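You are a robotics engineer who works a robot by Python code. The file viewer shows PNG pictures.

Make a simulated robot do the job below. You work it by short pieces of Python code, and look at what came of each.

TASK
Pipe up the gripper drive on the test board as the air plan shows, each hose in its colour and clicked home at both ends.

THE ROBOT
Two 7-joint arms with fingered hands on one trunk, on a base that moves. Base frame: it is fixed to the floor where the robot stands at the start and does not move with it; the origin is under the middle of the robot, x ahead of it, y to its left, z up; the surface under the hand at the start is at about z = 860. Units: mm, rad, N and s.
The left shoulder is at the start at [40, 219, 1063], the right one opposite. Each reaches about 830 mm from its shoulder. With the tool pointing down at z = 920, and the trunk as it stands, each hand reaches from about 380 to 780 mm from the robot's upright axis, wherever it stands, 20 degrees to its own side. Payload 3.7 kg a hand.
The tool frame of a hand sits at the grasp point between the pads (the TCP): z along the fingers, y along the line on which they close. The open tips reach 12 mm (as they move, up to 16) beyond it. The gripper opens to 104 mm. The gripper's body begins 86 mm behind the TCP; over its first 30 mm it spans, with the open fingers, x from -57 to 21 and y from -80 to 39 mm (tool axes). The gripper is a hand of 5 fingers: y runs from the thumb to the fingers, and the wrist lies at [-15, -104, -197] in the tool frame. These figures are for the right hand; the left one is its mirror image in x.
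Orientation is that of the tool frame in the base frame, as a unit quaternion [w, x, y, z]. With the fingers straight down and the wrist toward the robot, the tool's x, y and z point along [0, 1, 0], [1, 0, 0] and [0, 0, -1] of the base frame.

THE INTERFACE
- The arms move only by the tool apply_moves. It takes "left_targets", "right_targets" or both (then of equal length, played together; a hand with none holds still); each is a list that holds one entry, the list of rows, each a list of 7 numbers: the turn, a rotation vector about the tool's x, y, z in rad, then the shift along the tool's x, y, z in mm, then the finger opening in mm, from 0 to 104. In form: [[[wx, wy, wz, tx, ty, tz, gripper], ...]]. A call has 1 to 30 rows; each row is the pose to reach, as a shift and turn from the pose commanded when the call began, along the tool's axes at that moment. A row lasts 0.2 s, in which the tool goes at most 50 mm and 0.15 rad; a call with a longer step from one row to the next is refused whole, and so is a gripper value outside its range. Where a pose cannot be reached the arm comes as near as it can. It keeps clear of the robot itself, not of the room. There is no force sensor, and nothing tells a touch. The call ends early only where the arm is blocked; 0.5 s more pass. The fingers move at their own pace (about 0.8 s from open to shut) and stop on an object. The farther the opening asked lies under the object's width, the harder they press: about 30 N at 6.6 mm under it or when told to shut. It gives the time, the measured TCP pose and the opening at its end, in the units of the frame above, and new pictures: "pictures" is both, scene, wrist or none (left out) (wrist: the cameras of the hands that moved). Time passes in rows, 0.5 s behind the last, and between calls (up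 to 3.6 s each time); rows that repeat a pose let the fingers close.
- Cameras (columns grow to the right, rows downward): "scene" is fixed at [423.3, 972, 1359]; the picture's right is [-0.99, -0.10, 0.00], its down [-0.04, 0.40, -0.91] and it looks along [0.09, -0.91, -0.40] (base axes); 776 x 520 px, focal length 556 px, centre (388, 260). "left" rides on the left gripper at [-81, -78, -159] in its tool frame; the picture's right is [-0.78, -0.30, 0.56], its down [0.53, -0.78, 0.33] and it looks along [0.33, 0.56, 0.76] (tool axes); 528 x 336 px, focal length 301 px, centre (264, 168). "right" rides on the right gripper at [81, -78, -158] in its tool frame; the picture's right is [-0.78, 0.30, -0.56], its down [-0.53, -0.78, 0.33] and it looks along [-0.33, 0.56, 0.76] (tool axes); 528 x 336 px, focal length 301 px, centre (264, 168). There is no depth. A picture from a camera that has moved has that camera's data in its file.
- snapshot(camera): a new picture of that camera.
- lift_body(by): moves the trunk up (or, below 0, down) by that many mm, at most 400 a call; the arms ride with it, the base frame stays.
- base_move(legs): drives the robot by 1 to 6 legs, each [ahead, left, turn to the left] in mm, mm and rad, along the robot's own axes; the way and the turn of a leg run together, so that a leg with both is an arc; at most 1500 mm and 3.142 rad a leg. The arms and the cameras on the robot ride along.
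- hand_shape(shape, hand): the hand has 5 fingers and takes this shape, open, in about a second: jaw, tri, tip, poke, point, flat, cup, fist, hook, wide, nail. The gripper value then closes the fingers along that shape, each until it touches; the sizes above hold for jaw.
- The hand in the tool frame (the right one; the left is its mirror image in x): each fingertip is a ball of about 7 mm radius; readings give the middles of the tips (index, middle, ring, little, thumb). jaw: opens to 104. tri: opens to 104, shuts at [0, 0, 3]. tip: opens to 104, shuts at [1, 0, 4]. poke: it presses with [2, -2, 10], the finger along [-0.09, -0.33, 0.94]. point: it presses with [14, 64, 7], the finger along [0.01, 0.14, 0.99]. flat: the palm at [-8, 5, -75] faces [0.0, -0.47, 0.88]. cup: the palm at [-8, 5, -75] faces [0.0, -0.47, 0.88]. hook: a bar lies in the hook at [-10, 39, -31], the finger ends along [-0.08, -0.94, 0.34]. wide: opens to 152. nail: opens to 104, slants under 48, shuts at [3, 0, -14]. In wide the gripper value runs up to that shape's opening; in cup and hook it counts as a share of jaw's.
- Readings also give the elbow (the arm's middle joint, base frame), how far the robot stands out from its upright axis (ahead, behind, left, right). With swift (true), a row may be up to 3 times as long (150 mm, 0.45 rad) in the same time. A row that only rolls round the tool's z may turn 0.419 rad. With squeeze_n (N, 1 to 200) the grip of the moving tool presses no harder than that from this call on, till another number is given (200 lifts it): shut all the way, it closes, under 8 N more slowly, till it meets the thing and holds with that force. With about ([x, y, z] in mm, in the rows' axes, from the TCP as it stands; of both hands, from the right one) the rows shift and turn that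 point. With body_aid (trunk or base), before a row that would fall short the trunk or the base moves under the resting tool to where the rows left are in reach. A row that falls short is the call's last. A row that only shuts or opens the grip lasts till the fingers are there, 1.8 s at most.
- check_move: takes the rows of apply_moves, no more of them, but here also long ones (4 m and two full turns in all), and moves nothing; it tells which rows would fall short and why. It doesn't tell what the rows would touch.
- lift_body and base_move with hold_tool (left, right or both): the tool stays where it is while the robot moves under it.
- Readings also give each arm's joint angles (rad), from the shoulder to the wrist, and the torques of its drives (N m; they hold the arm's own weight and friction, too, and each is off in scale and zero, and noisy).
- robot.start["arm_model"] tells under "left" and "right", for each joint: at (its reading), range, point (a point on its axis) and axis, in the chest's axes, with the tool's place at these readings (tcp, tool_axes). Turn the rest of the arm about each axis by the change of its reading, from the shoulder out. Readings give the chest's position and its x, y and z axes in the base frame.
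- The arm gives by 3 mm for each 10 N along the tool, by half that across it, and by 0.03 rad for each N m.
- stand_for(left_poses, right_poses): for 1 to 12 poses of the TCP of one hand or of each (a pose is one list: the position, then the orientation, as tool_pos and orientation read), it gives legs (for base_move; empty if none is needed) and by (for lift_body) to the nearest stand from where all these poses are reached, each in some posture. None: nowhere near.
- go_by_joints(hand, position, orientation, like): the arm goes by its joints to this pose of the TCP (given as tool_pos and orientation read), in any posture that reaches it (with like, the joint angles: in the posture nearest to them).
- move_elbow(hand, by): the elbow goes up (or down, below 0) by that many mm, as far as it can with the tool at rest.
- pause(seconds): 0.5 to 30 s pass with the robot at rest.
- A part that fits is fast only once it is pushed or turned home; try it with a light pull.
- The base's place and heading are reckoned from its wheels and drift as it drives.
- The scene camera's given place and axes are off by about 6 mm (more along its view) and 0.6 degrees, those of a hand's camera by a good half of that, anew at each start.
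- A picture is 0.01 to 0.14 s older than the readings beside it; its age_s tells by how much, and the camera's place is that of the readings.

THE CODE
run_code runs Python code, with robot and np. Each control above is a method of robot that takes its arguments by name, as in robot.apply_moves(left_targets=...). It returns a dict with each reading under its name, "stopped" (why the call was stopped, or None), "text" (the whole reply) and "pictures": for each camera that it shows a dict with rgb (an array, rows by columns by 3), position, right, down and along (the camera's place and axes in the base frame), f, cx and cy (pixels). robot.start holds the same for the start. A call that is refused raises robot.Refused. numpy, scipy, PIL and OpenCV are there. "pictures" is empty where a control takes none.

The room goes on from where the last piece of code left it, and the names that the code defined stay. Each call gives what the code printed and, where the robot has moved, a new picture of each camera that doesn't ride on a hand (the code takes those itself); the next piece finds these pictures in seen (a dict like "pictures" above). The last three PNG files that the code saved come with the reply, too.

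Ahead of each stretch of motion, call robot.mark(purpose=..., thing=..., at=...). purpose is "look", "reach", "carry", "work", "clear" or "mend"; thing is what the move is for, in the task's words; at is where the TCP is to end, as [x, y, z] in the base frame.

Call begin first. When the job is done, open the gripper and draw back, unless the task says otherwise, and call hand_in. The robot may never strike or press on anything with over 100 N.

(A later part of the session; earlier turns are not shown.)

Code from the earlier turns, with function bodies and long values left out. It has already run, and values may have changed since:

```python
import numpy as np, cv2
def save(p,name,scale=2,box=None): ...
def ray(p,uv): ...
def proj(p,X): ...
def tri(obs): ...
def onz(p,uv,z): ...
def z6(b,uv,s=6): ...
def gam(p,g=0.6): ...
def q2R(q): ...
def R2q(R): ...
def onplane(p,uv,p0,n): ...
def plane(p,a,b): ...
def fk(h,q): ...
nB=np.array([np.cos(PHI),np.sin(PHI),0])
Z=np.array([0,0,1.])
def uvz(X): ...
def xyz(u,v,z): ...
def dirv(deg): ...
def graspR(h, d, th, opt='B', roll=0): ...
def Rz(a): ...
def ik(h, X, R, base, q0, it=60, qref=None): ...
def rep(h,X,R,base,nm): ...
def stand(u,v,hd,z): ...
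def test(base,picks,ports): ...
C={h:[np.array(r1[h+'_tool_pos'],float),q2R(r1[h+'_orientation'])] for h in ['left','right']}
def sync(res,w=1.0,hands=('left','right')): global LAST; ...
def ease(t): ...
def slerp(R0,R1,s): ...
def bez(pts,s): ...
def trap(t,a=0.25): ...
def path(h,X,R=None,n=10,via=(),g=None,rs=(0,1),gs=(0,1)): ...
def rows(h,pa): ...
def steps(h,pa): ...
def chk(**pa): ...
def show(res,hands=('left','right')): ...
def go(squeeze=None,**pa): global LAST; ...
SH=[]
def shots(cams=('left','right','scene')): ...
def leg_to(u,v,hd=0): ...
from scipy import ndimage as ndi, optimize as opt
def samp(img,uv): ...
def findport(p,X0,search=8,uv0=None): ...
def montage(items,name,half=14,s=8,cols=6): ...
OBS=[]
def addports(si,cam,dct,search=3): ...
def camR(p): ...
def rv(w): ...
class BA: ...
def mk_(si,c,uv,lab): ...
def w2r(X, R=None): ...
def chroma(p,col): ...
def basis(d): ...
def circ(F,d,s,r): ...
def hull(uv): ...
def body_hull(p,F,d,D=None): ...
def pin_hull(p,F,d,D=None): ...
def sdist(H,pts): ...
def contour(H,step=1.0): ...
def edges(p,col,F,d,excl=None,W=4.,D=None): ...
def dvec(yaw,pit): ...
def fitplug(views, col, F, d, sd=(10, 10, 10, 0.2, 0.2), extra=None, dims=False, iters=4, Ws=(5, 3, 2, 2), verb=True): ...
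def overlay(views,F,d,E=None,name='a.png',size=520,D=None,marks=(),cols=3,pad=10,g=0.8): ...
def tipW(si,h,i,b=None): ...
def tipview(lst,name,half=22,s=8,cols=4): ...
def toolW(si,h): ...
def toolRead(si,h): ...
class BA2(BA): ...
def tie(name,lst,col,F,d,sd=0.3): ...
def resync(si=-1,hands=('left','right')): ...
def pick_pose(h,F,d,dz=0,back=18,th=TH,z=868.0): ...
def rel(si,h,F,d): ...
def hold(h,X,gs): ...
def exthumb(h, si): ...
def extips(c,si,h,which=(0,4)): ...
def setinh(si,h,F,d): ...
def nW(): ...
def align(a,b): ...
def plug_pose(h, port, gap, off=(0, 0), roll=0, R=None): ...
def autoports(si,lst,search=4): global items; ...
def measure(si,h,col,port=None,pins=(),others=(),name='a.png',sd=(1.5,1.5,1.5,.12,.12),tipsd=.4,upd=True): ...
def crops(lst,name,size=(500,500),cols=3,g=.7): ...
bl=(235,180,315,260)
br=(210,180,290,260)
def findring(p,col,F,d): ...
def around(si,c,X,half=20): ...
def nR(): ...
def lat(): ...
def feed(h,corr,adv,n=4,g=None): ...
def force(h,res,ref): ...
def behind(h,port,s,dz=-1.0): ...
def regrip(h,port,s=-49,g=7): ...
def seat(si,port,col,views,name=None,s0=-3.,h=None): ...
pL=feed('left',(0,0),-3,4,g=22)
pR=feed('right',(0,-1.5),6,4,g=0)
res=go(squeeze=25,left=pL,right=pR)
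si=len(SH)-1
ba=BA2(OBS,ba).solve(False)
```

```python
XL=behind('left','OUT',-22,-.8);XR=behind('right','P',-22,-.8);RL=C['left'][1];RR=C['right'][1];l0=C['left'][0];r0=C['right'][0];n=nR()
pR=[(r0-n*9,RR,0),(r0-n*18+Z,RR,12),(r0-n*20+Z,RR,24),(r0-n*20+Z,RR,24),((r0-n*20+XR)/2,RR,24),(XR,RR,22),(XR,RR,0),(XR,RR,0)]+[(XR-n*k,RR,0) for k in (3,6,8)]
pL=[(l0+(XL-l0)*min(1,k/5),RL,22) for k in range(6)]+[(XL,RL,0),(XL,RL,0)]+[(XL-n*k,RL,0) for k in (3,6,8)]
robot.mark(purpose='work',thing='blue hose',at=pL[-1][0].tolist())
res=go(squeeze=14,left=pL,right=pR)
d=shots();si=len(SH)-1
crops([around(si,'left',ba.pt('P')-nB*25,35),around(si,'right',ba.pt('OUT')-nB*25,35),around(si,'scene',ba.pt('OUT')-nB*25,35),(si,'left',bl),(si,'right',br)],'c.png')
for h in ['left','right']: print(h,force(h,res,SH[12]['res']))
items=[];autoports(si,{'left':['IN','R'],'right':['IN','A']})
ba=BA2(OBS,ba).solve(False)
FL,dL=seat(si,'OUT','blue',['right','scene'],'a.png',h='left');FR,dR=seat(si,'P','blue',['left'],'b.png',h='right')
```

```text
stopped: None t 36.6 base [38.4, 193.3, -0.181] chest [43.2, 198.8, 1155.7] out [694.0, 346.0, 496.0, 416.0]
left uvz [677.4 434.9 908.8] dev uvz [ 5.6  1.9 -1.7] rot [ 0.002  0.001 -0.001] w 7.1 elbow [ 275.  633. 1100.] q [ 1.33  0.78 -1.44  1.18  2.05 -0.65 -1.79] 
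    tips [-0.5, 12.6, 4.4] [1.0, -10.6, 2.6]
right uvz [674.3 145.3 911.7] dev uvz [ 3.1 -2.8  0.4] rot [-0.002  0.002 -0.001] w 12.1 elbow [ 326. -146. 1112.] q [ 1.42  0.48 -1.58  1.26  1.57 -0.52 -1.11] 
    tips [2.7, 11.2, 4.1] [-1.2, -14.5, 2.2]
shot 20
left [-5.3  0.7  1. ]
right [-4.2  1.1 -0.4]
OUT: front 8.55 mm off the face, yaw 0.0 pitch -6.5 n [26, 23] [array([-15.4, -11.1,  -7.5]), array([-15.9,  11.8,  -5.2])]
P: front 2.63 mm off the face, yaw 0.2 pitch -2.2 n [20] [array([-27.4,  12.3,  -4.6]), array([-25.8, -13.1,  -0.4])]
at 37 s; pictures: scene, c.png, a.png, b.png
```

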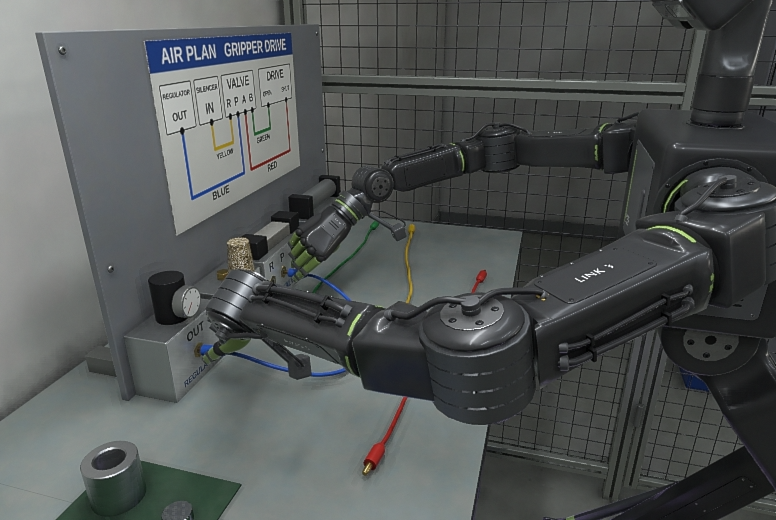

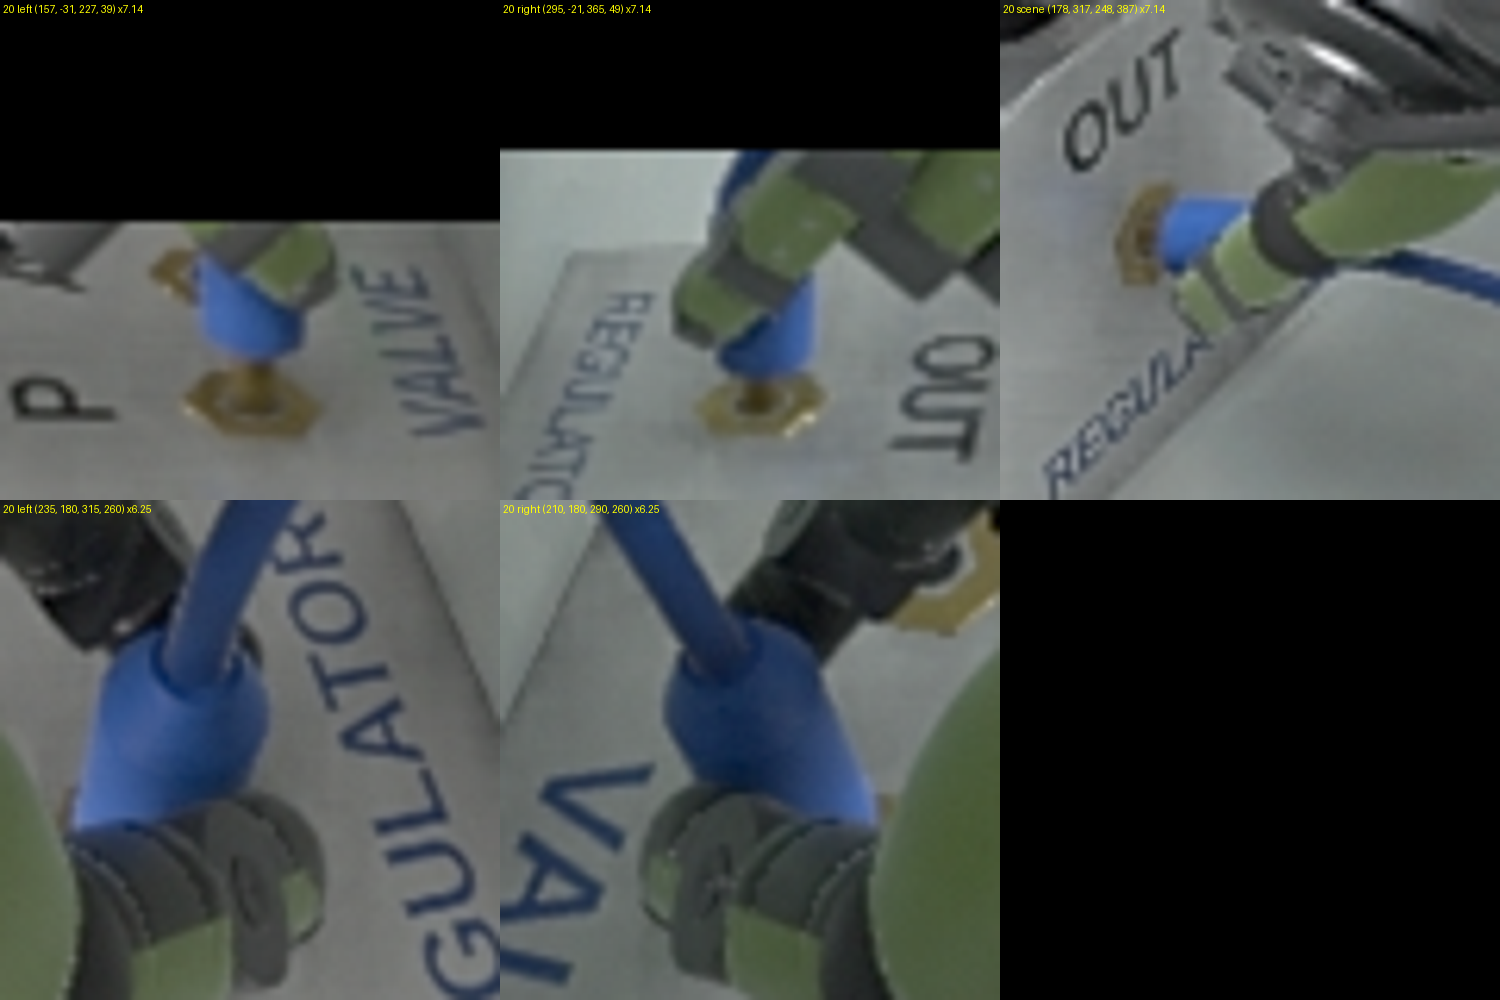

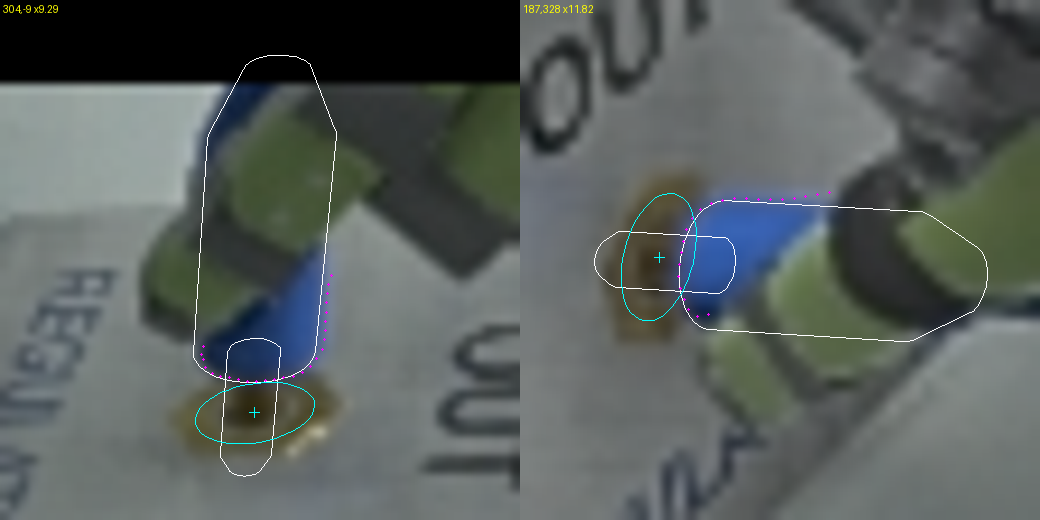

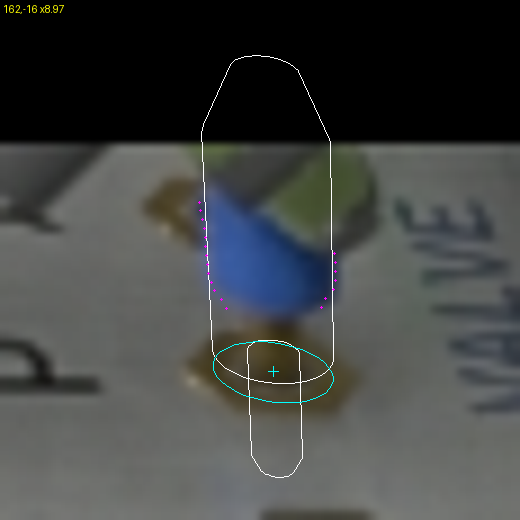

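```python
def seat(si,port,col,views,name=None,s0=(-1,-4,-7,-10,-13),h=None,verb=True):
    n=nW();Pp=ba.pt(port);v=[(ba.cam(si,c),(extips(c,si,h) if h else None)) for c in views]
    def extra(F,d):
        e=F-d*((F-Pp)@n)/(d@n)-Pp;return np.array([e@np.cross(Z,n),e[2]])/0.25
    best=None
    for s in np.atleast_1d(s0):
        try: F,d,E,D=fitplug(v,col,Pp+n*s,n,sd=(4,4,4,.06,.06),extra=extra,verb=False,iters=3,Ws=(3,2,2))
        except Exception as ex: continue
        sc_=sum((np.abs(sdist(body_hull(p,F,d),e))<0.7).sum() for (p,_),e in zip(v,E) if len(e))
        if best is None or sc_>best[0]: best=(sc_,F,d,E)
    sc_,F,d,E=best
    if verb: print(f'{port}: front {-(F-Pp)@n:.2f} mm off the face, yaw {np.degrees(np.arcsin(d@np.cross(Z,n))):.1f} pitch {np.degrees(np.arcsin(d[2])):.1f} n',sc_,rel(si,h,F,d) if h else '')
    if name: overlay(v,F,d,E,name,marks=[Pp,circ(Pp,n,0,8)],pad=6)
    return F,d
def quickcal(si,lst):
    # pose of the hand cameras of one shot from the ports, the rest of the fit held
    global items
    items=[];n0=len(OBS);autoports(si,lst);ob=OBS[n0:];del OBS[n0:]
    for h in lst:
        if h=='scene': continue
        if (si,h) not in ba.ix:
            ba.ix[(si,h)]=slice(len(ba.x),len(ba.x)+6);ba.x=np.r_[ba.x,np.zeros(6)];ba.x0=np.r_[ba.x0,np.zeros(6)];ba.sd=np.r_[ba.sd,[.55]*3+[.0015]*3]
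        sl=ba.ix[(si,h)];sd=ba.sd[sl]
        def rs(y):
            x=ba.x.copy();x[sl]=y*sd;c=ba.cam(si,h,x)
            return np.r_[np.concatenate([(proj(c,ba.pt(o[2]))-o[3])/.15 for o in ob if o[1]==h]),y]
        o=opt.least_squares(rs,np.zeros(6),method='lm');ba.x[sl]=o.x*sd
        if np.abs(o.fun).max()>3: print('quickcal residual',h,o.fun.round(1))
import io,contextlib
def quiet(f,*a,**k):
    with contextlib.redirect_stdout(io.StringIO()): return f(*a,**k)
REF=SH[17]['res']
def state(si):
    quickcal(si,{'left':['IN','R'],'right':['IN','A']});res=SH[si]['res']
    for h,port,vw in [('left','OUT',['right','scene']),('right','P',['left'])]:
        print(h,'F',force(h,res,REF),'dev',uvz(np.array(res[h+'_tool_pos'])-SH[si]['C'][h][0]).round(1),end=' ');seat(si,port,'blue',vw,h=h)
state(20)
robot.mark(purpose='mend',thing='blue hose',at=(C['left'][0]+nR()*16).tolist())
for k,(cl,al,ar) in enumerate([((0,-1.5),8,8),((0,0),3,3),((0,0),2.5,3),((0,0),2.5,3)]):
    res=quiet(go,squeeze=14,left=feed('left',cl,al,2),right=feed('right',(0,0),ar,2))
    quiet(shots);print('step',k,res['stopped']);state(len(SH)-1)
si=len(SH)-1
crops([around(si,'left',ba.pt('P')-nB*25,35),around(si,'right',ba.pt('OUT')-nB*25,35),around(si,'scene',ba.pt('OUT')-nB*25,35),(si,'left',bl),(si,'right',br)],'c.png')
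```

```text
left F [-5.3  0.6  2.1] dev [ 5.6  1.9 -1.7] OUT: front 8.75 mm off the face, yaw 0.3 pitch -6.6 n 48 [array([-15.2, -11. ,  -8.3]), array([-15.5,  11.9,  -6.1])]
right F [-2.7  1.   1.1] dev [ 3.1 -2.8  0.4] P: front 12.12 mm off the face, yaw -0.4 pitch -1.9 n 30 [array([-18.1,  12. ,  -4.6]), array([-16.2, -13.4,  -0.4])]
step 0 None
left F [5.3 0.3 0.4] dev [ 0.2  1.3 -4.4] OUT: front 7.72 mm off the face, yaw 1.7 pitch 2.9 n 46 [array([-14.5, -11.5,  -7.5]), array([-14. ,  11.6,  -6.5])]
right F [ 5.7 -1.4  1.9] dev [-3.6  2.1 -1. ] P: front 9.00 mm off the face, yaw -0.5 pitch 2.1 n 21 [array([-17.1,  13.4,  -1.7]), array([-18.3, -12. ,  -2.6])]
step 1 None
left F [ 3.8 -0.1  6.2] dev [ 2.2  1.6 -7.9] OUT: front 6.80 mm off the face, yaw 2.8 pitch -7.6 n 54 [array([-11.3,  -4.5, -14.5]), array([-11.4,   7.1, -14.8])]
right F [ 5.8 -1.5  3. ] dev [-4.   1.3 -2.7] P: front 5.48 mm off the face, yaw -0.5 pitch 0.6 n 23 [array([-16.6,  13.2,  -3.3]), array([-17.5, -11.2,  -3.4])]
step 2 None
left F [5.4 0.3 7.8] dev [-0.2  1.9 -7.6] OUT: front 6.63 mm off the face, yaw 2.5 pitch -8.1 n 52 [array([-11.1,  -4.2, -14.5]), array([-11.4,   6.8, -14.4])]
right F [10.5 -0.5  2.5] dev [-4.5  1.1 -1.8] P: front 5.20 mm off the face, yaw 0.1 pitch -0.3 n 22 [array([-15.7,  12.6,  -3.1]), array([-16.9, -11.5,  -3.1])]
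step 3 None
left F [ 7.6 -0.5  8.4] dev [-0.   0.9 -7.3] OUT: front 6.70 mm off the face, yaw 2.5 pitch -8.2 n 50 [array([ -8.9,  -4.6, -14.6]), array([ -9.2,   6.5, -14.5])]
right F [11.4 -0.4  4.1] dev [-5.4  1.  -2.4] P: front 3.71 mm off the face, yaw 0.0 pitch -1.1 n 22 [array([-14.9,  12. ,  -4.5]), array([-15.5, -11.6,  -5.2])]
at 40 s; pictures: scene, c.png
```

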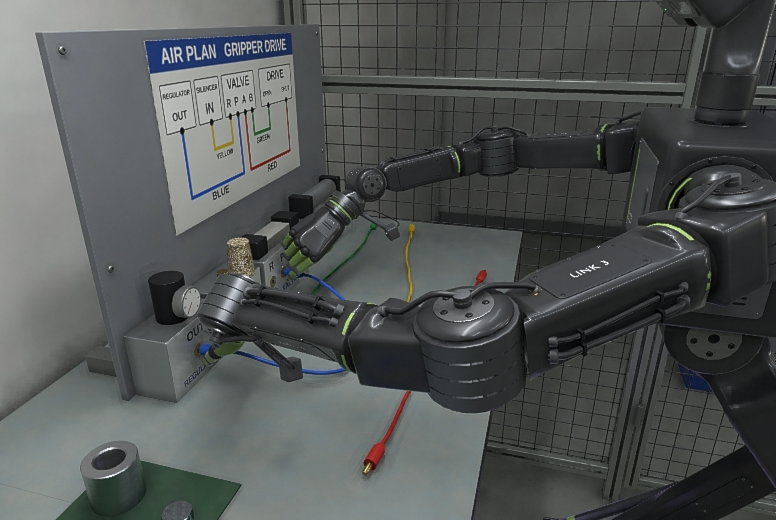

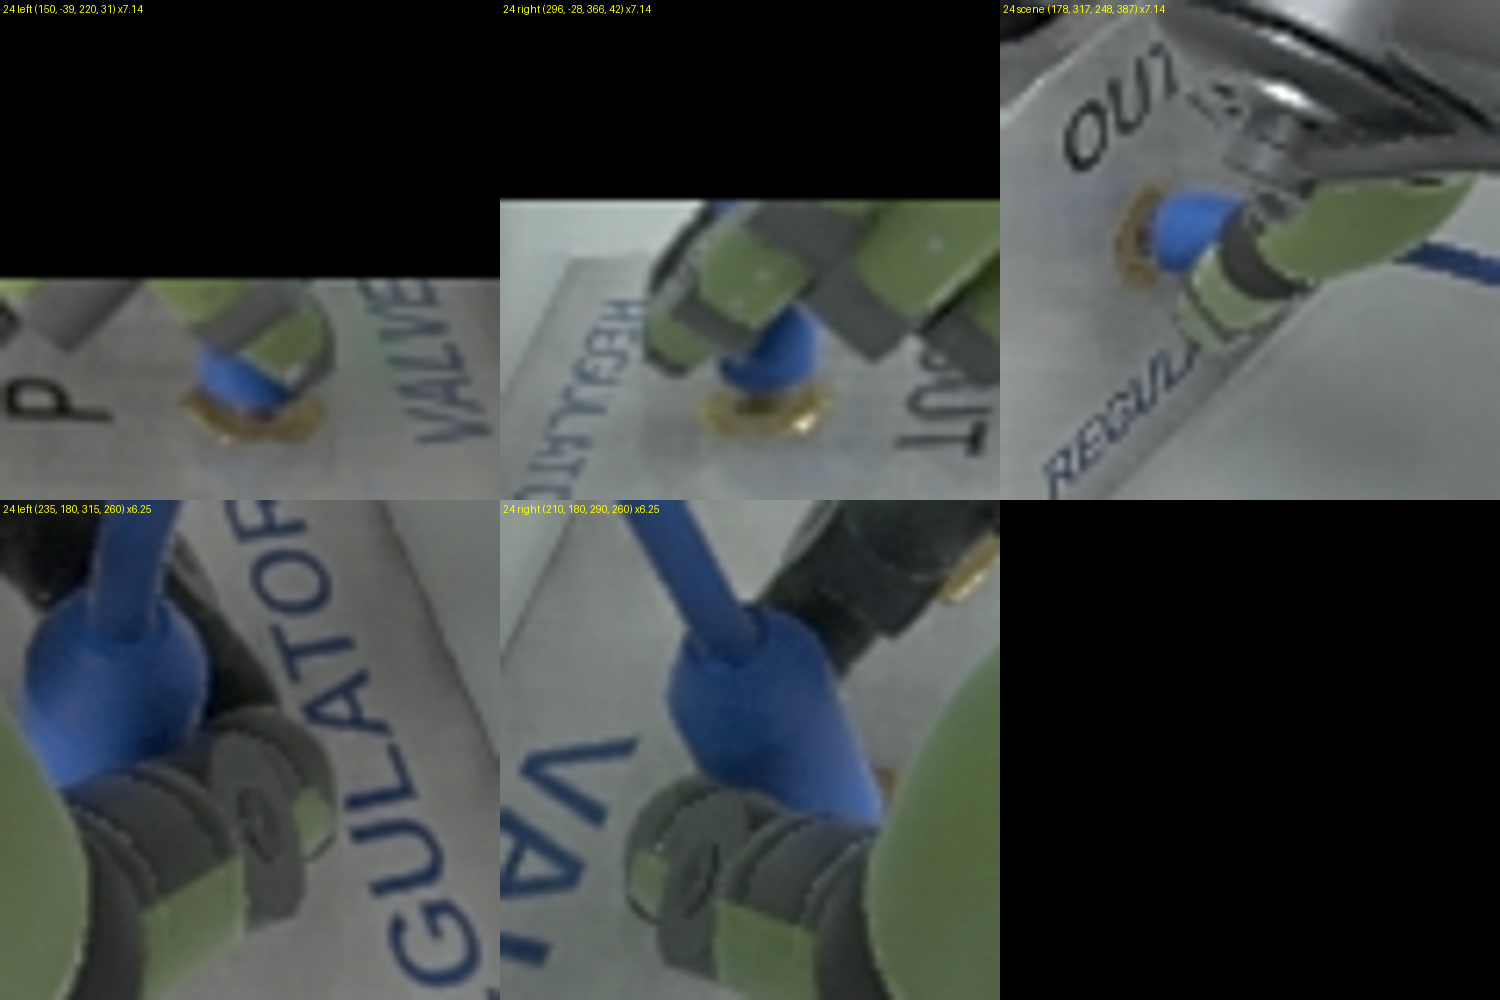

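```python
robot.mark(purpose='mend',thing='blue hose',at=behind('left','OUT',-27,.5).tolist())
l0=C['left'][0];RL=C['left'][1];XL=behind('left','OUT',-27,.5);r0=C['right'][0];RR=C['right'][1];n=nR()
pL=[(l0,RL,24),(l0,RL,24),((l0+XL)/2,RL,24),(XL,RL,24)];pR=[(r0-n*k,RR,0) for k in (2,4,6,8)]
res=go(squeeze=10,left=pL,right=pR);quiet(shots);state(len(SH)-1)
res=quiet(go,squeeze=10,right=feed('right',(0,0),-2,1));quiet(shots);state(len(SH)-1)
si=len(SH)-1
crops([around(si,'left',ba.pt('P')-nB*25,35),around(si,'right',ba.pt('OUT')-nB*25,35),around(si,'scene',ba.pt('OUT')-nB*25,35),(si,'left',bl),(si,'right',br)],'c.png')
```

```text
stopped: None t 42.4 base [38.2, 193.3, -0.181] chest [42.2, 197.0, 1158.2] out [696.0, 345.0, 496.0, 407.0]
left uvz [674.7 434.6 911.9] dev uvz [-0.2  1.6  0.1] rot [ 0.003  0.003 -0.003] w 25.9 elbow [ 273.  630. 1105.] q [ 1.34  0.79 -1.46  1.18  2.06 -0.65 -1.78] 
    tips [-0.2, 19.4, 4.0] [0.9, -19.9, 2.7]
right uvz [680.  148.1 909.9] dev uvz [-0.2  0.1 -1.4] rot [-0.     0.008  0.002] w 10.9 elbow [ 333. -140. 1106.] q [ 1.39  0.46 -1.55  1.2   1.6  -0.53 -1.18] 
    tips [1.2, 9.9, 4.5] [-1.3, -15.9, 3.4]
left F [-1.1  0.5  1.7] dev [-0.2  1.6  0.1] OUT: front 6.62 mm off the face, yaw 2.2 pitch 2.2 n 47 [array([-21.1, -17.7,  -0.8]), array([-19.7,  21.3,   0.8])]
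right F [-1.2 -0.3  6.5] dev [-0.2  0.1 -1.4] P: front 4.49 mm off the face, yaw -0.9 pitch -1.2 n 24 [array([-16.2,  11.1,  -4. ]), array([-14.5, -14.4,  -1.4])]
left F [-0.2  0.3  1.4] dev [-0.2  1.8  0.2] OUT: front 6.68 mm off the face, yaw 2.0 pitch 1.7 n 47 [array([-21.1, -17.7,  -1. ]), array([-19.8,  21.3,   0.6])]
right F [-5.4 -0.6  8.2] dev [ 1.9 -0.1 -0.3] P: front 4.14 mm off the face, yaw 0.6 pitch -5.2 n 24 [array([-16.5,  11.5,  -5.4]), array([-16.2, -12.8,  -2.9])]
at 43 s; pictures: scene, c.png
```

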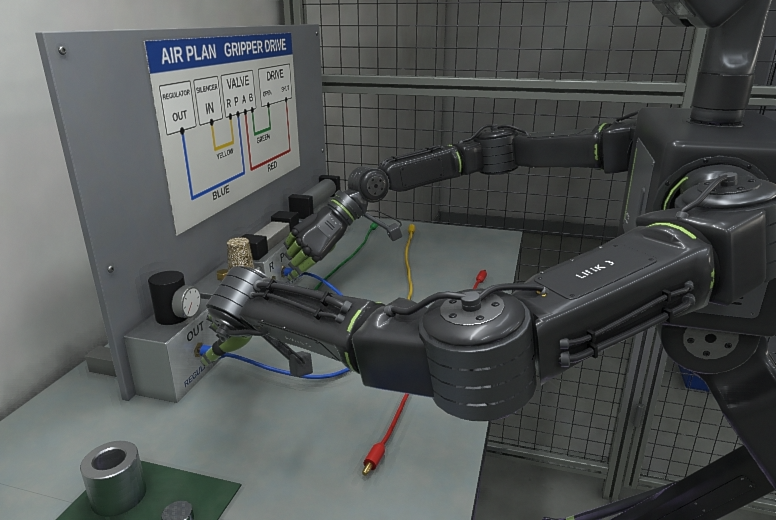

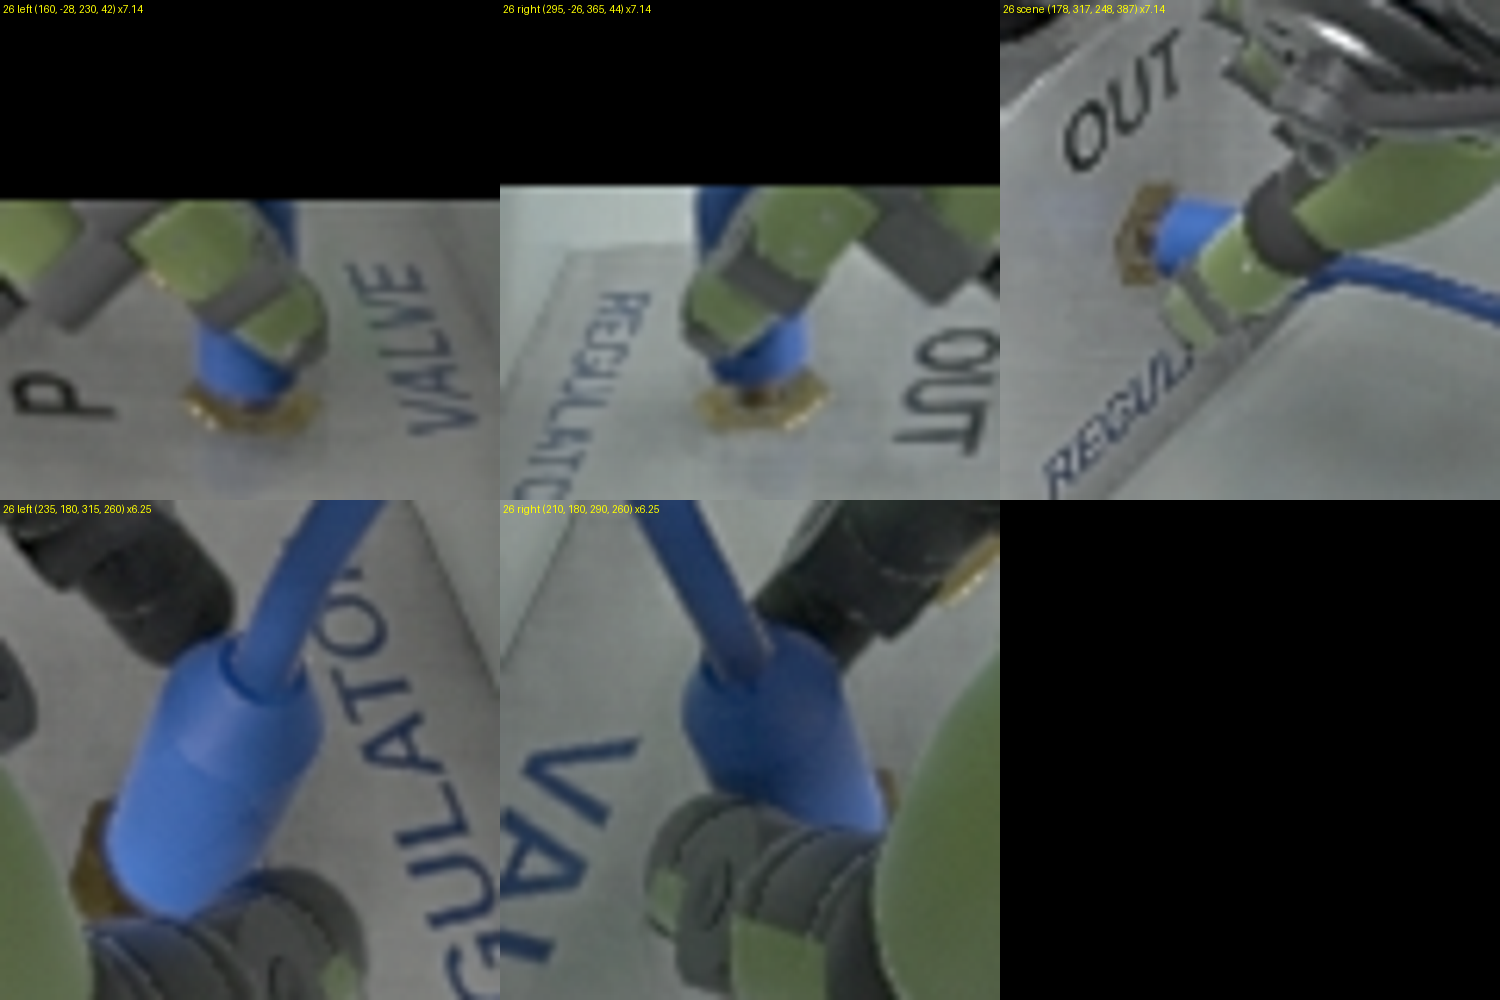

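```python
l0=C['left'][0]-lat()*1.0+Z*1.8;RL=C['left'][1];r0=C['right'][0];RR=C['right'][1];n=nR()
pL=[(l0,RL,20),(l0,RL,0)]+[(l0+n*k,RL,0) for k in (0,4,8,12,14.5)]
pR=[(r0+n*1.5,RR,26),(r0+n*1.5,RR,26)]+[(r0-n*k,RR,26) for k in (0,5,12,18,20)]
robot.mark(purpose='work',thing='blue hose',at=pL[-1][0].tolist())
res=go(squeeze=13,left=pL,right=pR);quiet(shots);si=len(SH)-1;state(si)
crops([around(si,'left',ba.pt('P')-nB*25,35),around(si,'right',ba.pt('OUT')-nB*25,35),around(si,'scene',ba.pt('OUT')-nB*25,35),(si,'left',bl),(si,'right',br)],'c.png')
```

```text
stopped: None t 46.2 base [38.2, 193.3, -0.181] chest [37.8, 199.3, 1155.6] out [696.0, 349.0, 486.0, 422.0]
left uvz [682.5 431.9 917.4] dev uvz [-6.8 -0.   3.8] rot [ 0.003  0.012 -0.006] w 11.4 elbow [ 281.  618. 1104.] q [ 1.34  0.74 -1.44  1.11  2.07 -0.7  -1.81] 
    tips [-1.2, 10.7, 3.7] [-2.5, -13.8, 3.1]
right uvz [658.5 149.6 912.6] dev uvz [0.2 1.5 1.3] rot [-0.001  0.006  0.002] w 25.1 elbow [ 324. -152. 1117.] q [ 1.43  0.5  -1.62  1.31  1.54 -0.49 -1.05] 
    tips [0.3, 19.8, 3.7] [0.2, -20.6, 2.9]
left F [14.6 -1.  -3.8] dev [-6.8 -0.   3.8] OUT: front 5.11 mm off the face, yaw 0.9 pitch 4.4 n 60 [array([-15.1, -12.1,   4.2]), array([-16.1,  12.2,   3.7])]
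right F [ 0.4 -0.6  1.4] dev [0.2 1.5 1.3] P: front 4.18 mm off the face, yaw -0.1 pitch -3.9 n 50 [array([-38.1,  22. ,  -3.7]), array([-38.1, -18.1,  -2.8])]
at 46 s; pictures: scene, c.png
```

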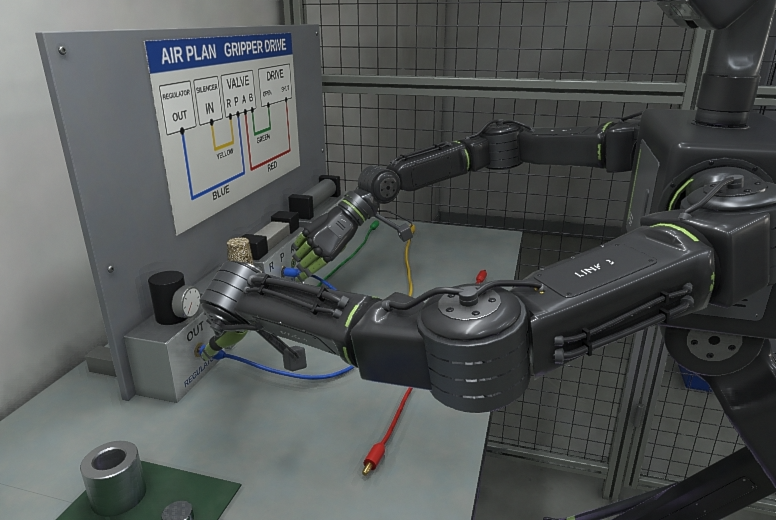

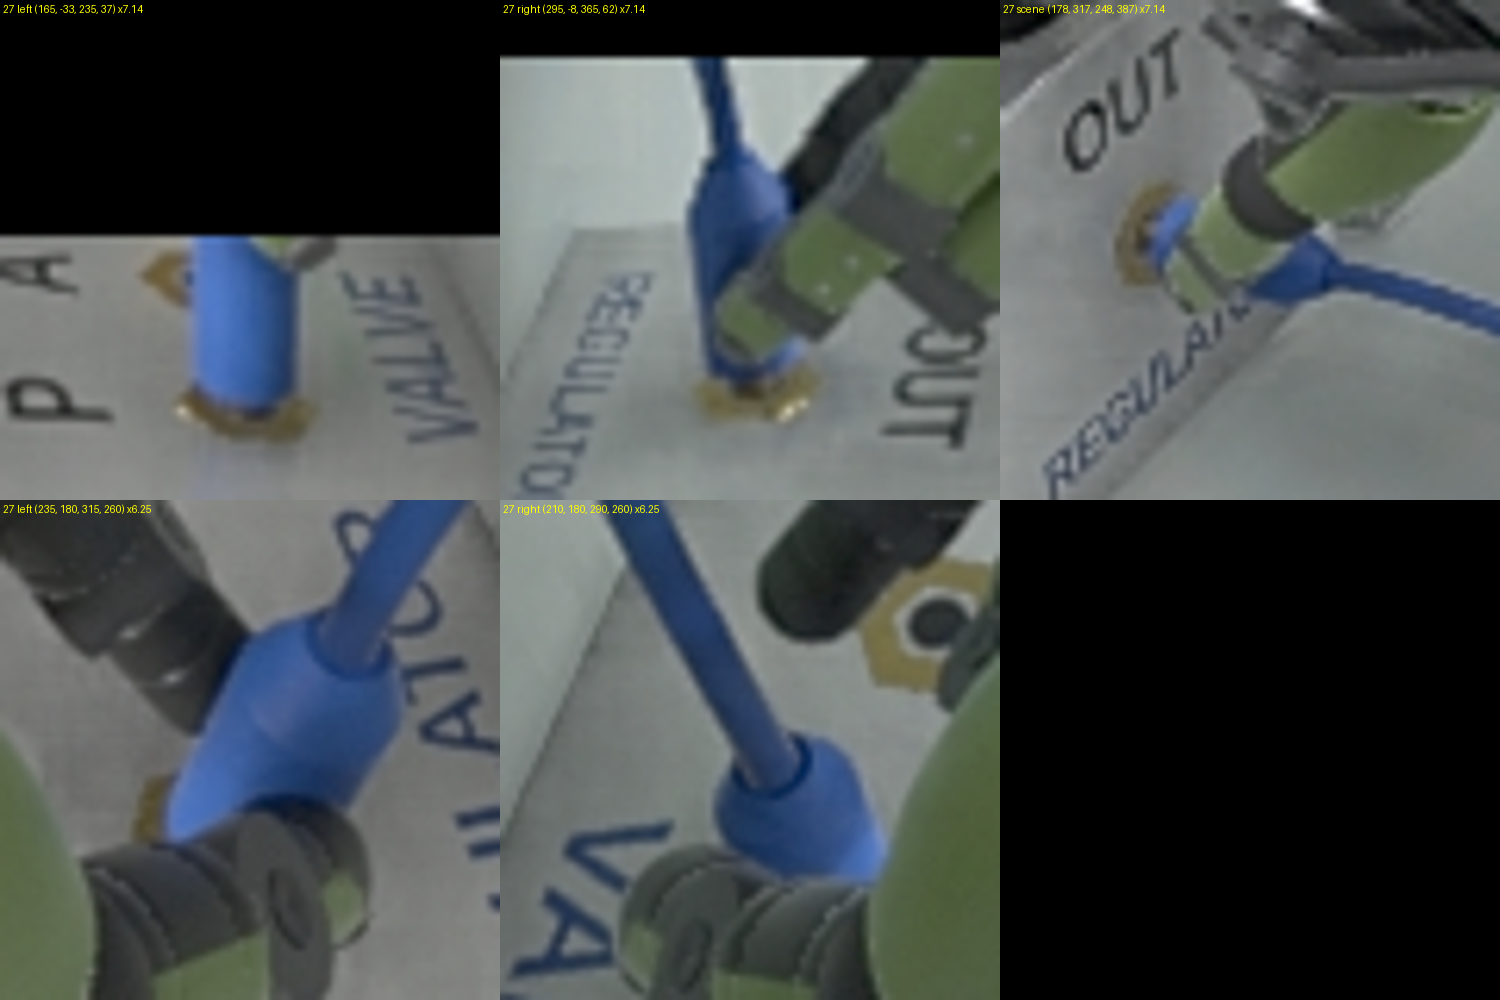

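```python
l0=C['left'][0];RL=C['left'][1];RR=C['right'][1];n=nR()
r0=C['right'][0]-lat()*1.8+Z*1.0-n*3
pR=[(r0,RR,20),(r0,RR,0)]+[(r0+n*k,RR,0) for k in (0,3.5,7,10,12)]
pL=[(l0+n*k-Z*min(k,3)*.4,RL,0) for k in (0,0,1,2.5,4,5.5,6.5)]
robot.mark(purpose='work',thing='blue hose',at=pL[-1][0].tolist())
res=go(squeeze=18,left=pL,right=pR);quiet(shots);si=len(SH)-1;state(si)
crops([around(si,'left',ba.pt('P')-nB*25,35),around(si,'right',ba.pt('OUT')-nB*25,35),around(si,'scene',ba.pt('OUT')-nB*25,35),(si,'left',bl),(si,'right',br)],'c.png')
```

```text
stopped: None t 48.7 base [38.0, 193.4, -0.181] chest [33.0, 198.5, 1155.9] out [699.0, 351.0, 480.0, 419.0]
left uvz [684.9 431.6 916.6] dev uvz [-11.   -0.3   4.2] rot [ 0.003  0.012 -0.008] w 11.0 elbow [ 285.  616. 1099.] q [ 1.34  0.72 -1.43  1.06  2.08 -0.71 -1.83] 
    tips [-3.7, 9.5, 2.6] [-5.0, -14.0, 2.8]
right uvz [659.2 148.5 914. ] dev uvz [-8.   2.2  1.7] rot [-0.001  0.01   0.004] w 0.0 elbow [ 325. -151. 1113.] q [ 1.42  0.49 -1.6   1.27  1.58 -0.51 -1.11] 
    tips [2.8, 6.2, 5.0] [1.5, -9.3, 4.1]
left F [19.  -0.7 -4.8] dev [-11.   -0.3   4.2] OUT: front 4.35 mm off the face, yaw 1.0 pitch 4.0 n 60 [array([-16. , -11. ,   3.9]), array([-16.4,  12.2,   2.8])]
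right F [12.9 -0.2  1.6] dev [-8.   2.2  1.7] P: front 0.62 mm off the face, yaw -0.9 pitch -0.6 n 54 [array([-41.2,   6.5,  -2.4]), array([-40.4,  -8.7,  -0.8])]
at 49 s; pictures: scene, c.png
```

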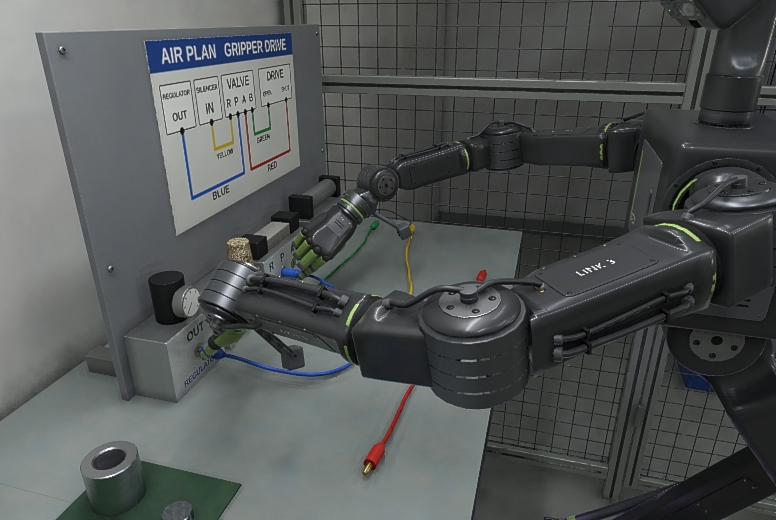

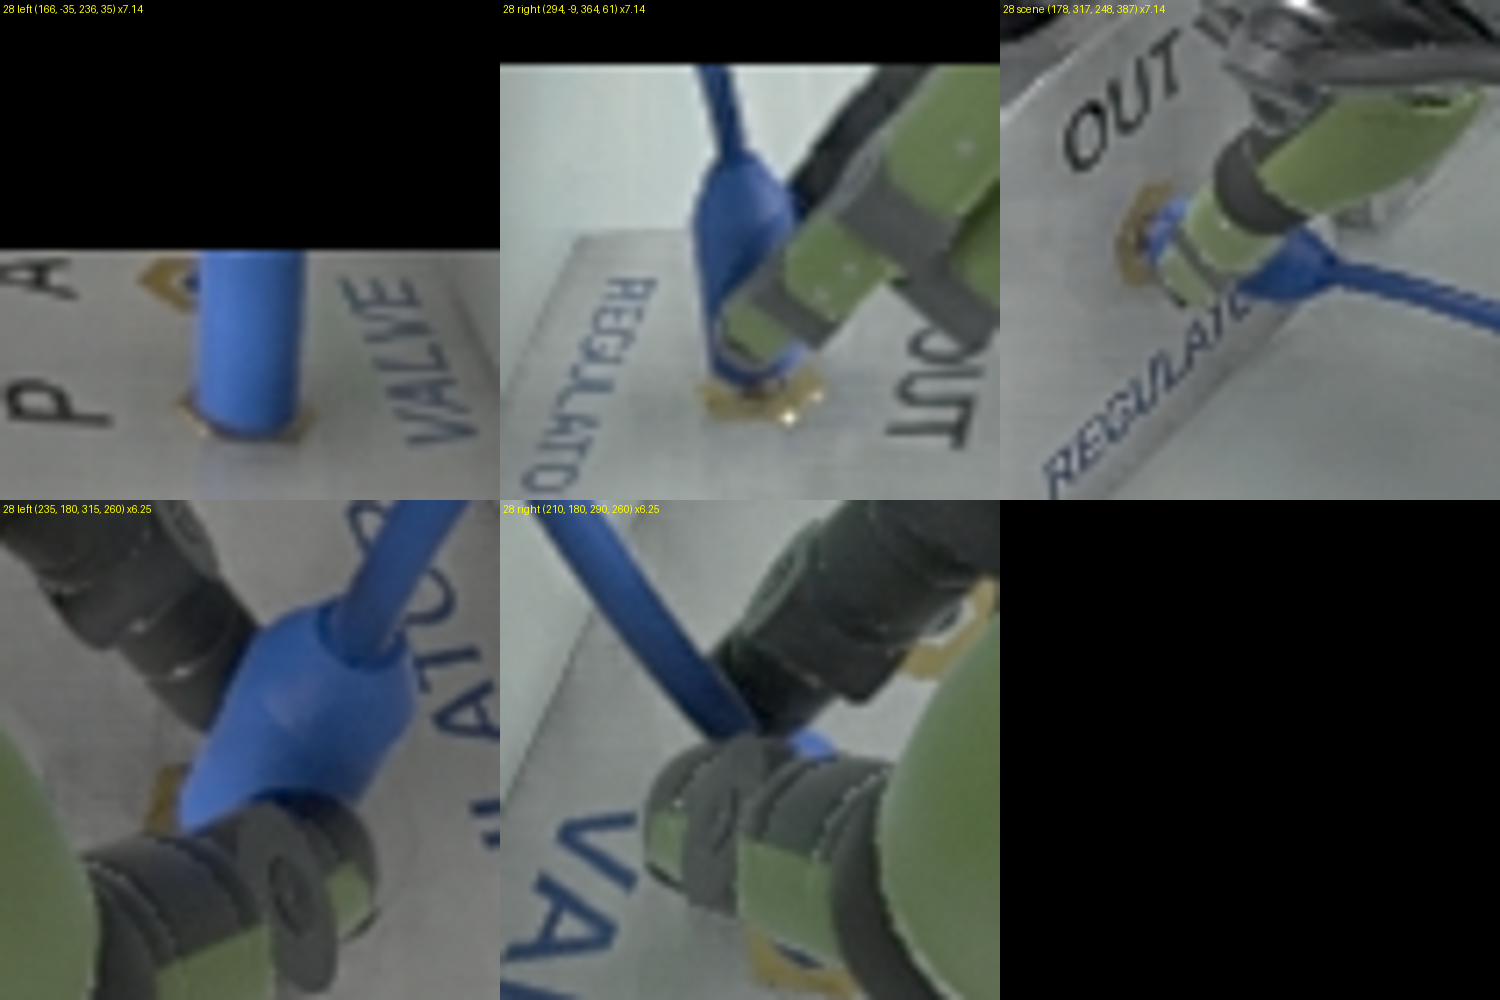

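```python
l0=C['left'][0];RL=C['left'][1];n=nR();XL=behind('left','OUT',-44.5,-1.0)-lat()*0.6
pL=[(l0-n*6,RL,0),(l0-n*11,RL,12),(l0-n*13,RL,24),((l0-n*13)*.6+XL*.4,RL,24),((l0-n*13)*.15+XL*.85,RL,22),(XL,RL,18),(XL,RL,0)]
robot.mark(purpose='mend',thing='blue hose',at=XL.tolist())
res=go(squeeze=18,left=pL);quiet(shots);si=len(SH)-1;state(si)
crops([around(si,'left',ba.pt('P')-nB*25,35),around(si,'right',ba.pt('OUT')-nB*25,35),around(si,'scene',ba.pt('OUT')-nB*25,35),(si,'left',bl),(si,'right',br)],'c.png')
```

```text
stopped: None t 51.5 base [38.2, 193.3, -0.181] chest [36.2, 198.9, 1157.6] out [677.0, 348.0, 507.0, 420.0]
left uvz [654.7 431.4 911.5] dev uvz [-2.6 -1.   1.2] rot [ 0.002  0.001 -0.001] w 0.0 elbow [ 261.  645. 1109.] q [ 1.34  0.84 -1.49  1.28  2.04 -0.61 -1.73] 
    tips [-0.6, 6.4, 5.8] [-0.3, -12.0, 3.1]
right uvz [661.3 147.5 912.7] dev uvz [-5.9  1.2  0.4] rot [0.    0.012 0.006] w 0.0 elbow [ 325. -151. 1117.] q [ 1.42  0.49 -1.6   1.28  1.57 -0.51 -1.1 ] 
    tips [2.3, 4.1, 3.6] [1.2, -8.9, 4.3]
left F [ 1.1  1.4 -1.2] dev [-2.6 -1.   1.2] OUT: front 5.62 mm off the face, yaw -0.4 pitch 2.4 n 115 [array([-40.5,  -8.5,  -1.3]), array([-42.2,   9.6,   0.9])]
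right F [16.7  0.4  1.1] dev [-5.9  1.2  0.4] P: front -0.14 mm off the face, yaw -2.2 pitch 0.3 n 66 [array([-41.1,   3. ,  -2. ]), array([-39.2,  -9.7,  -1.7])]
at 51 s; pictures: scene, c.png
```

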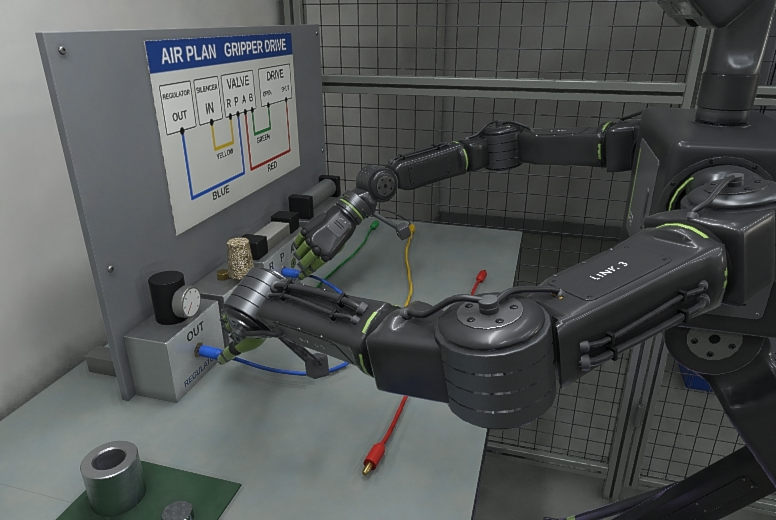

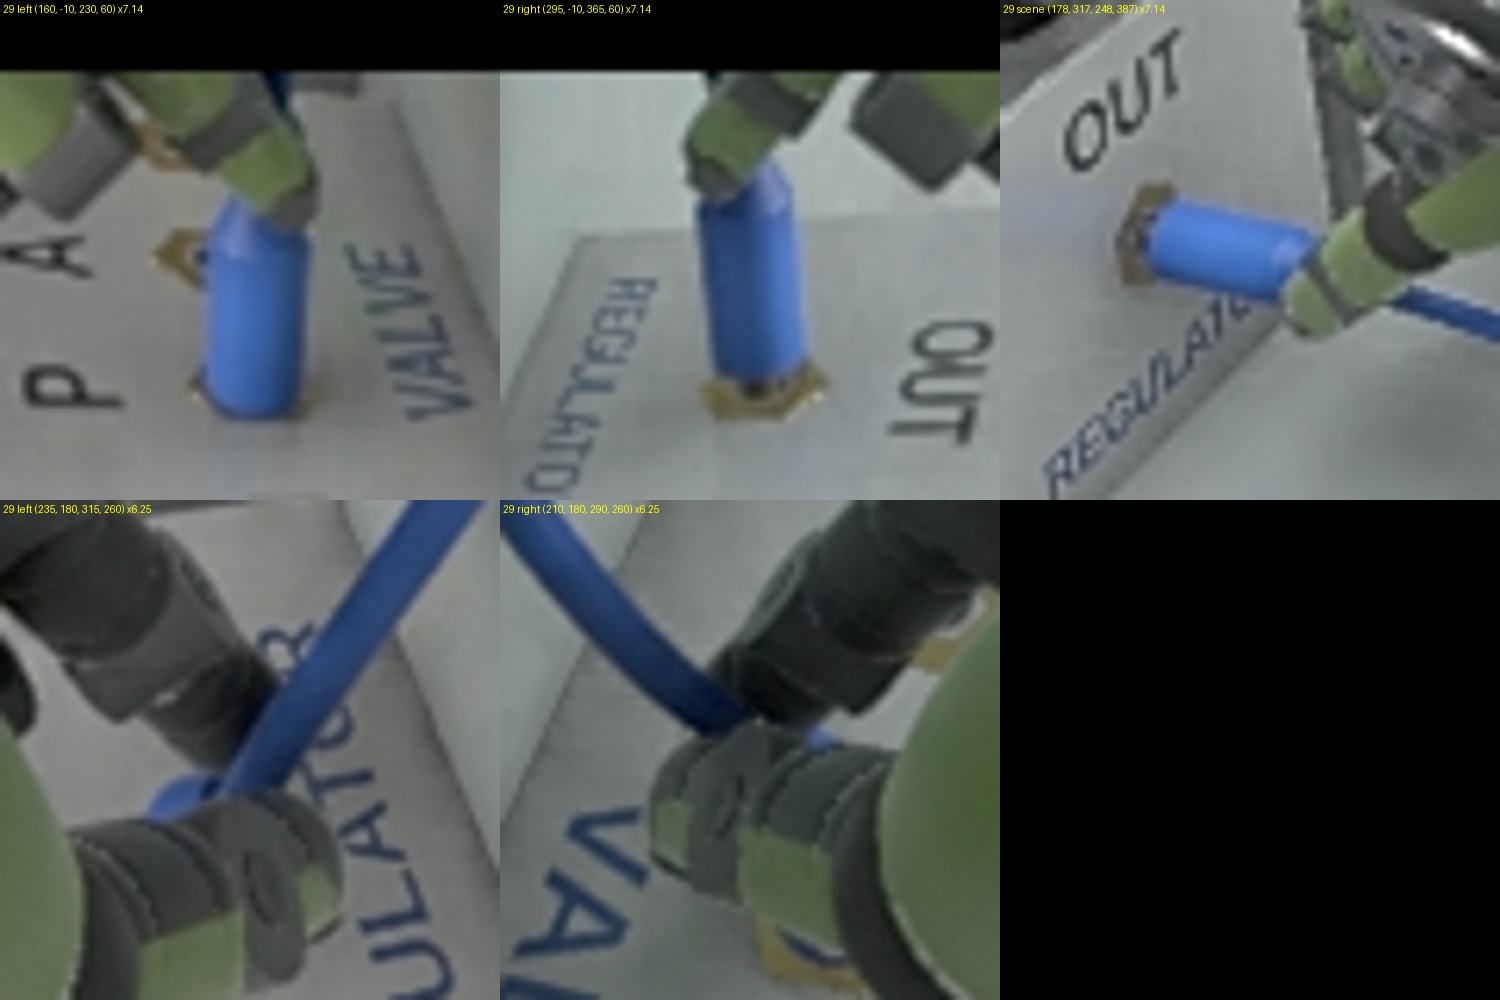

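```python
pL=feed('left',(0,1.2),15,5)
robot.mark(purpose='work',thing='blue hose',at=pL[-1][0].tolist())
res=go(squeeze=18,left=pL);quiet(shots);si=len(SH)-1;state(si)
crops([around(si,'left',ba.pt('P')-nB*25,35),around(si,'right',ba.pt('OUT')-nB*25,35),around(si,'scene',ba.pt('OUT')-nB*25,35),(si,'left',bl),(si,'right',br)],'c.png')
```

```text
stopped: None t 53.0 base [38.0, 193.4, -0.181] chest [33.5, 199.3, 1156.1] out [677.0, 350.0, 500.0, 418.0]
left uvz [658.6 431.8 912.4] dev uvz [-13.7  -0.5   0.9] rot [ 0.006  0.02  -0.007] w 0.0 elbow [ 271.  636. 1105.] q [ 1.34  0.81 -1.48  1.22  2.05 -0.65 -1.75] 
    tips [-1.8, 4.9, 4.6] [-0.5, -11.8, 3.8]
right uvz [660.5 146.4 914. ] dev uvz [-6.7  0.1  1.7] rot [-0.002  0.008  0.001] w 0.0 elbow [ 328. -149. 1112.] q [ 1.42  0.49 -1.6   1.27  1.58 -0.51 -1.11] 
    tips [3.1, 5.8, 3.3] [1.5, -10.3, 4.7]
left F [24.2  0.1 -1.9] dev [-13.7  -0.5   0.9] OUT: front 4.86 mm off the face, yaw 0.1 pitch 3.1 n 107 [array([-38.8,  -7. ,  -0.2]), array([-38.2,   9.4,   1.2])]
right F [10.8  0.1  1.9] dev [-6.7  0.1  1.7] P: front -0.00 mm off the face, yaw -2.2 pitch -0.5 n 67 [array([-42.5,   4.4,  -1. ]), array([-39.6, -11.3,  -0.9])]
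at 53 s; pictures: scene, c.png
```

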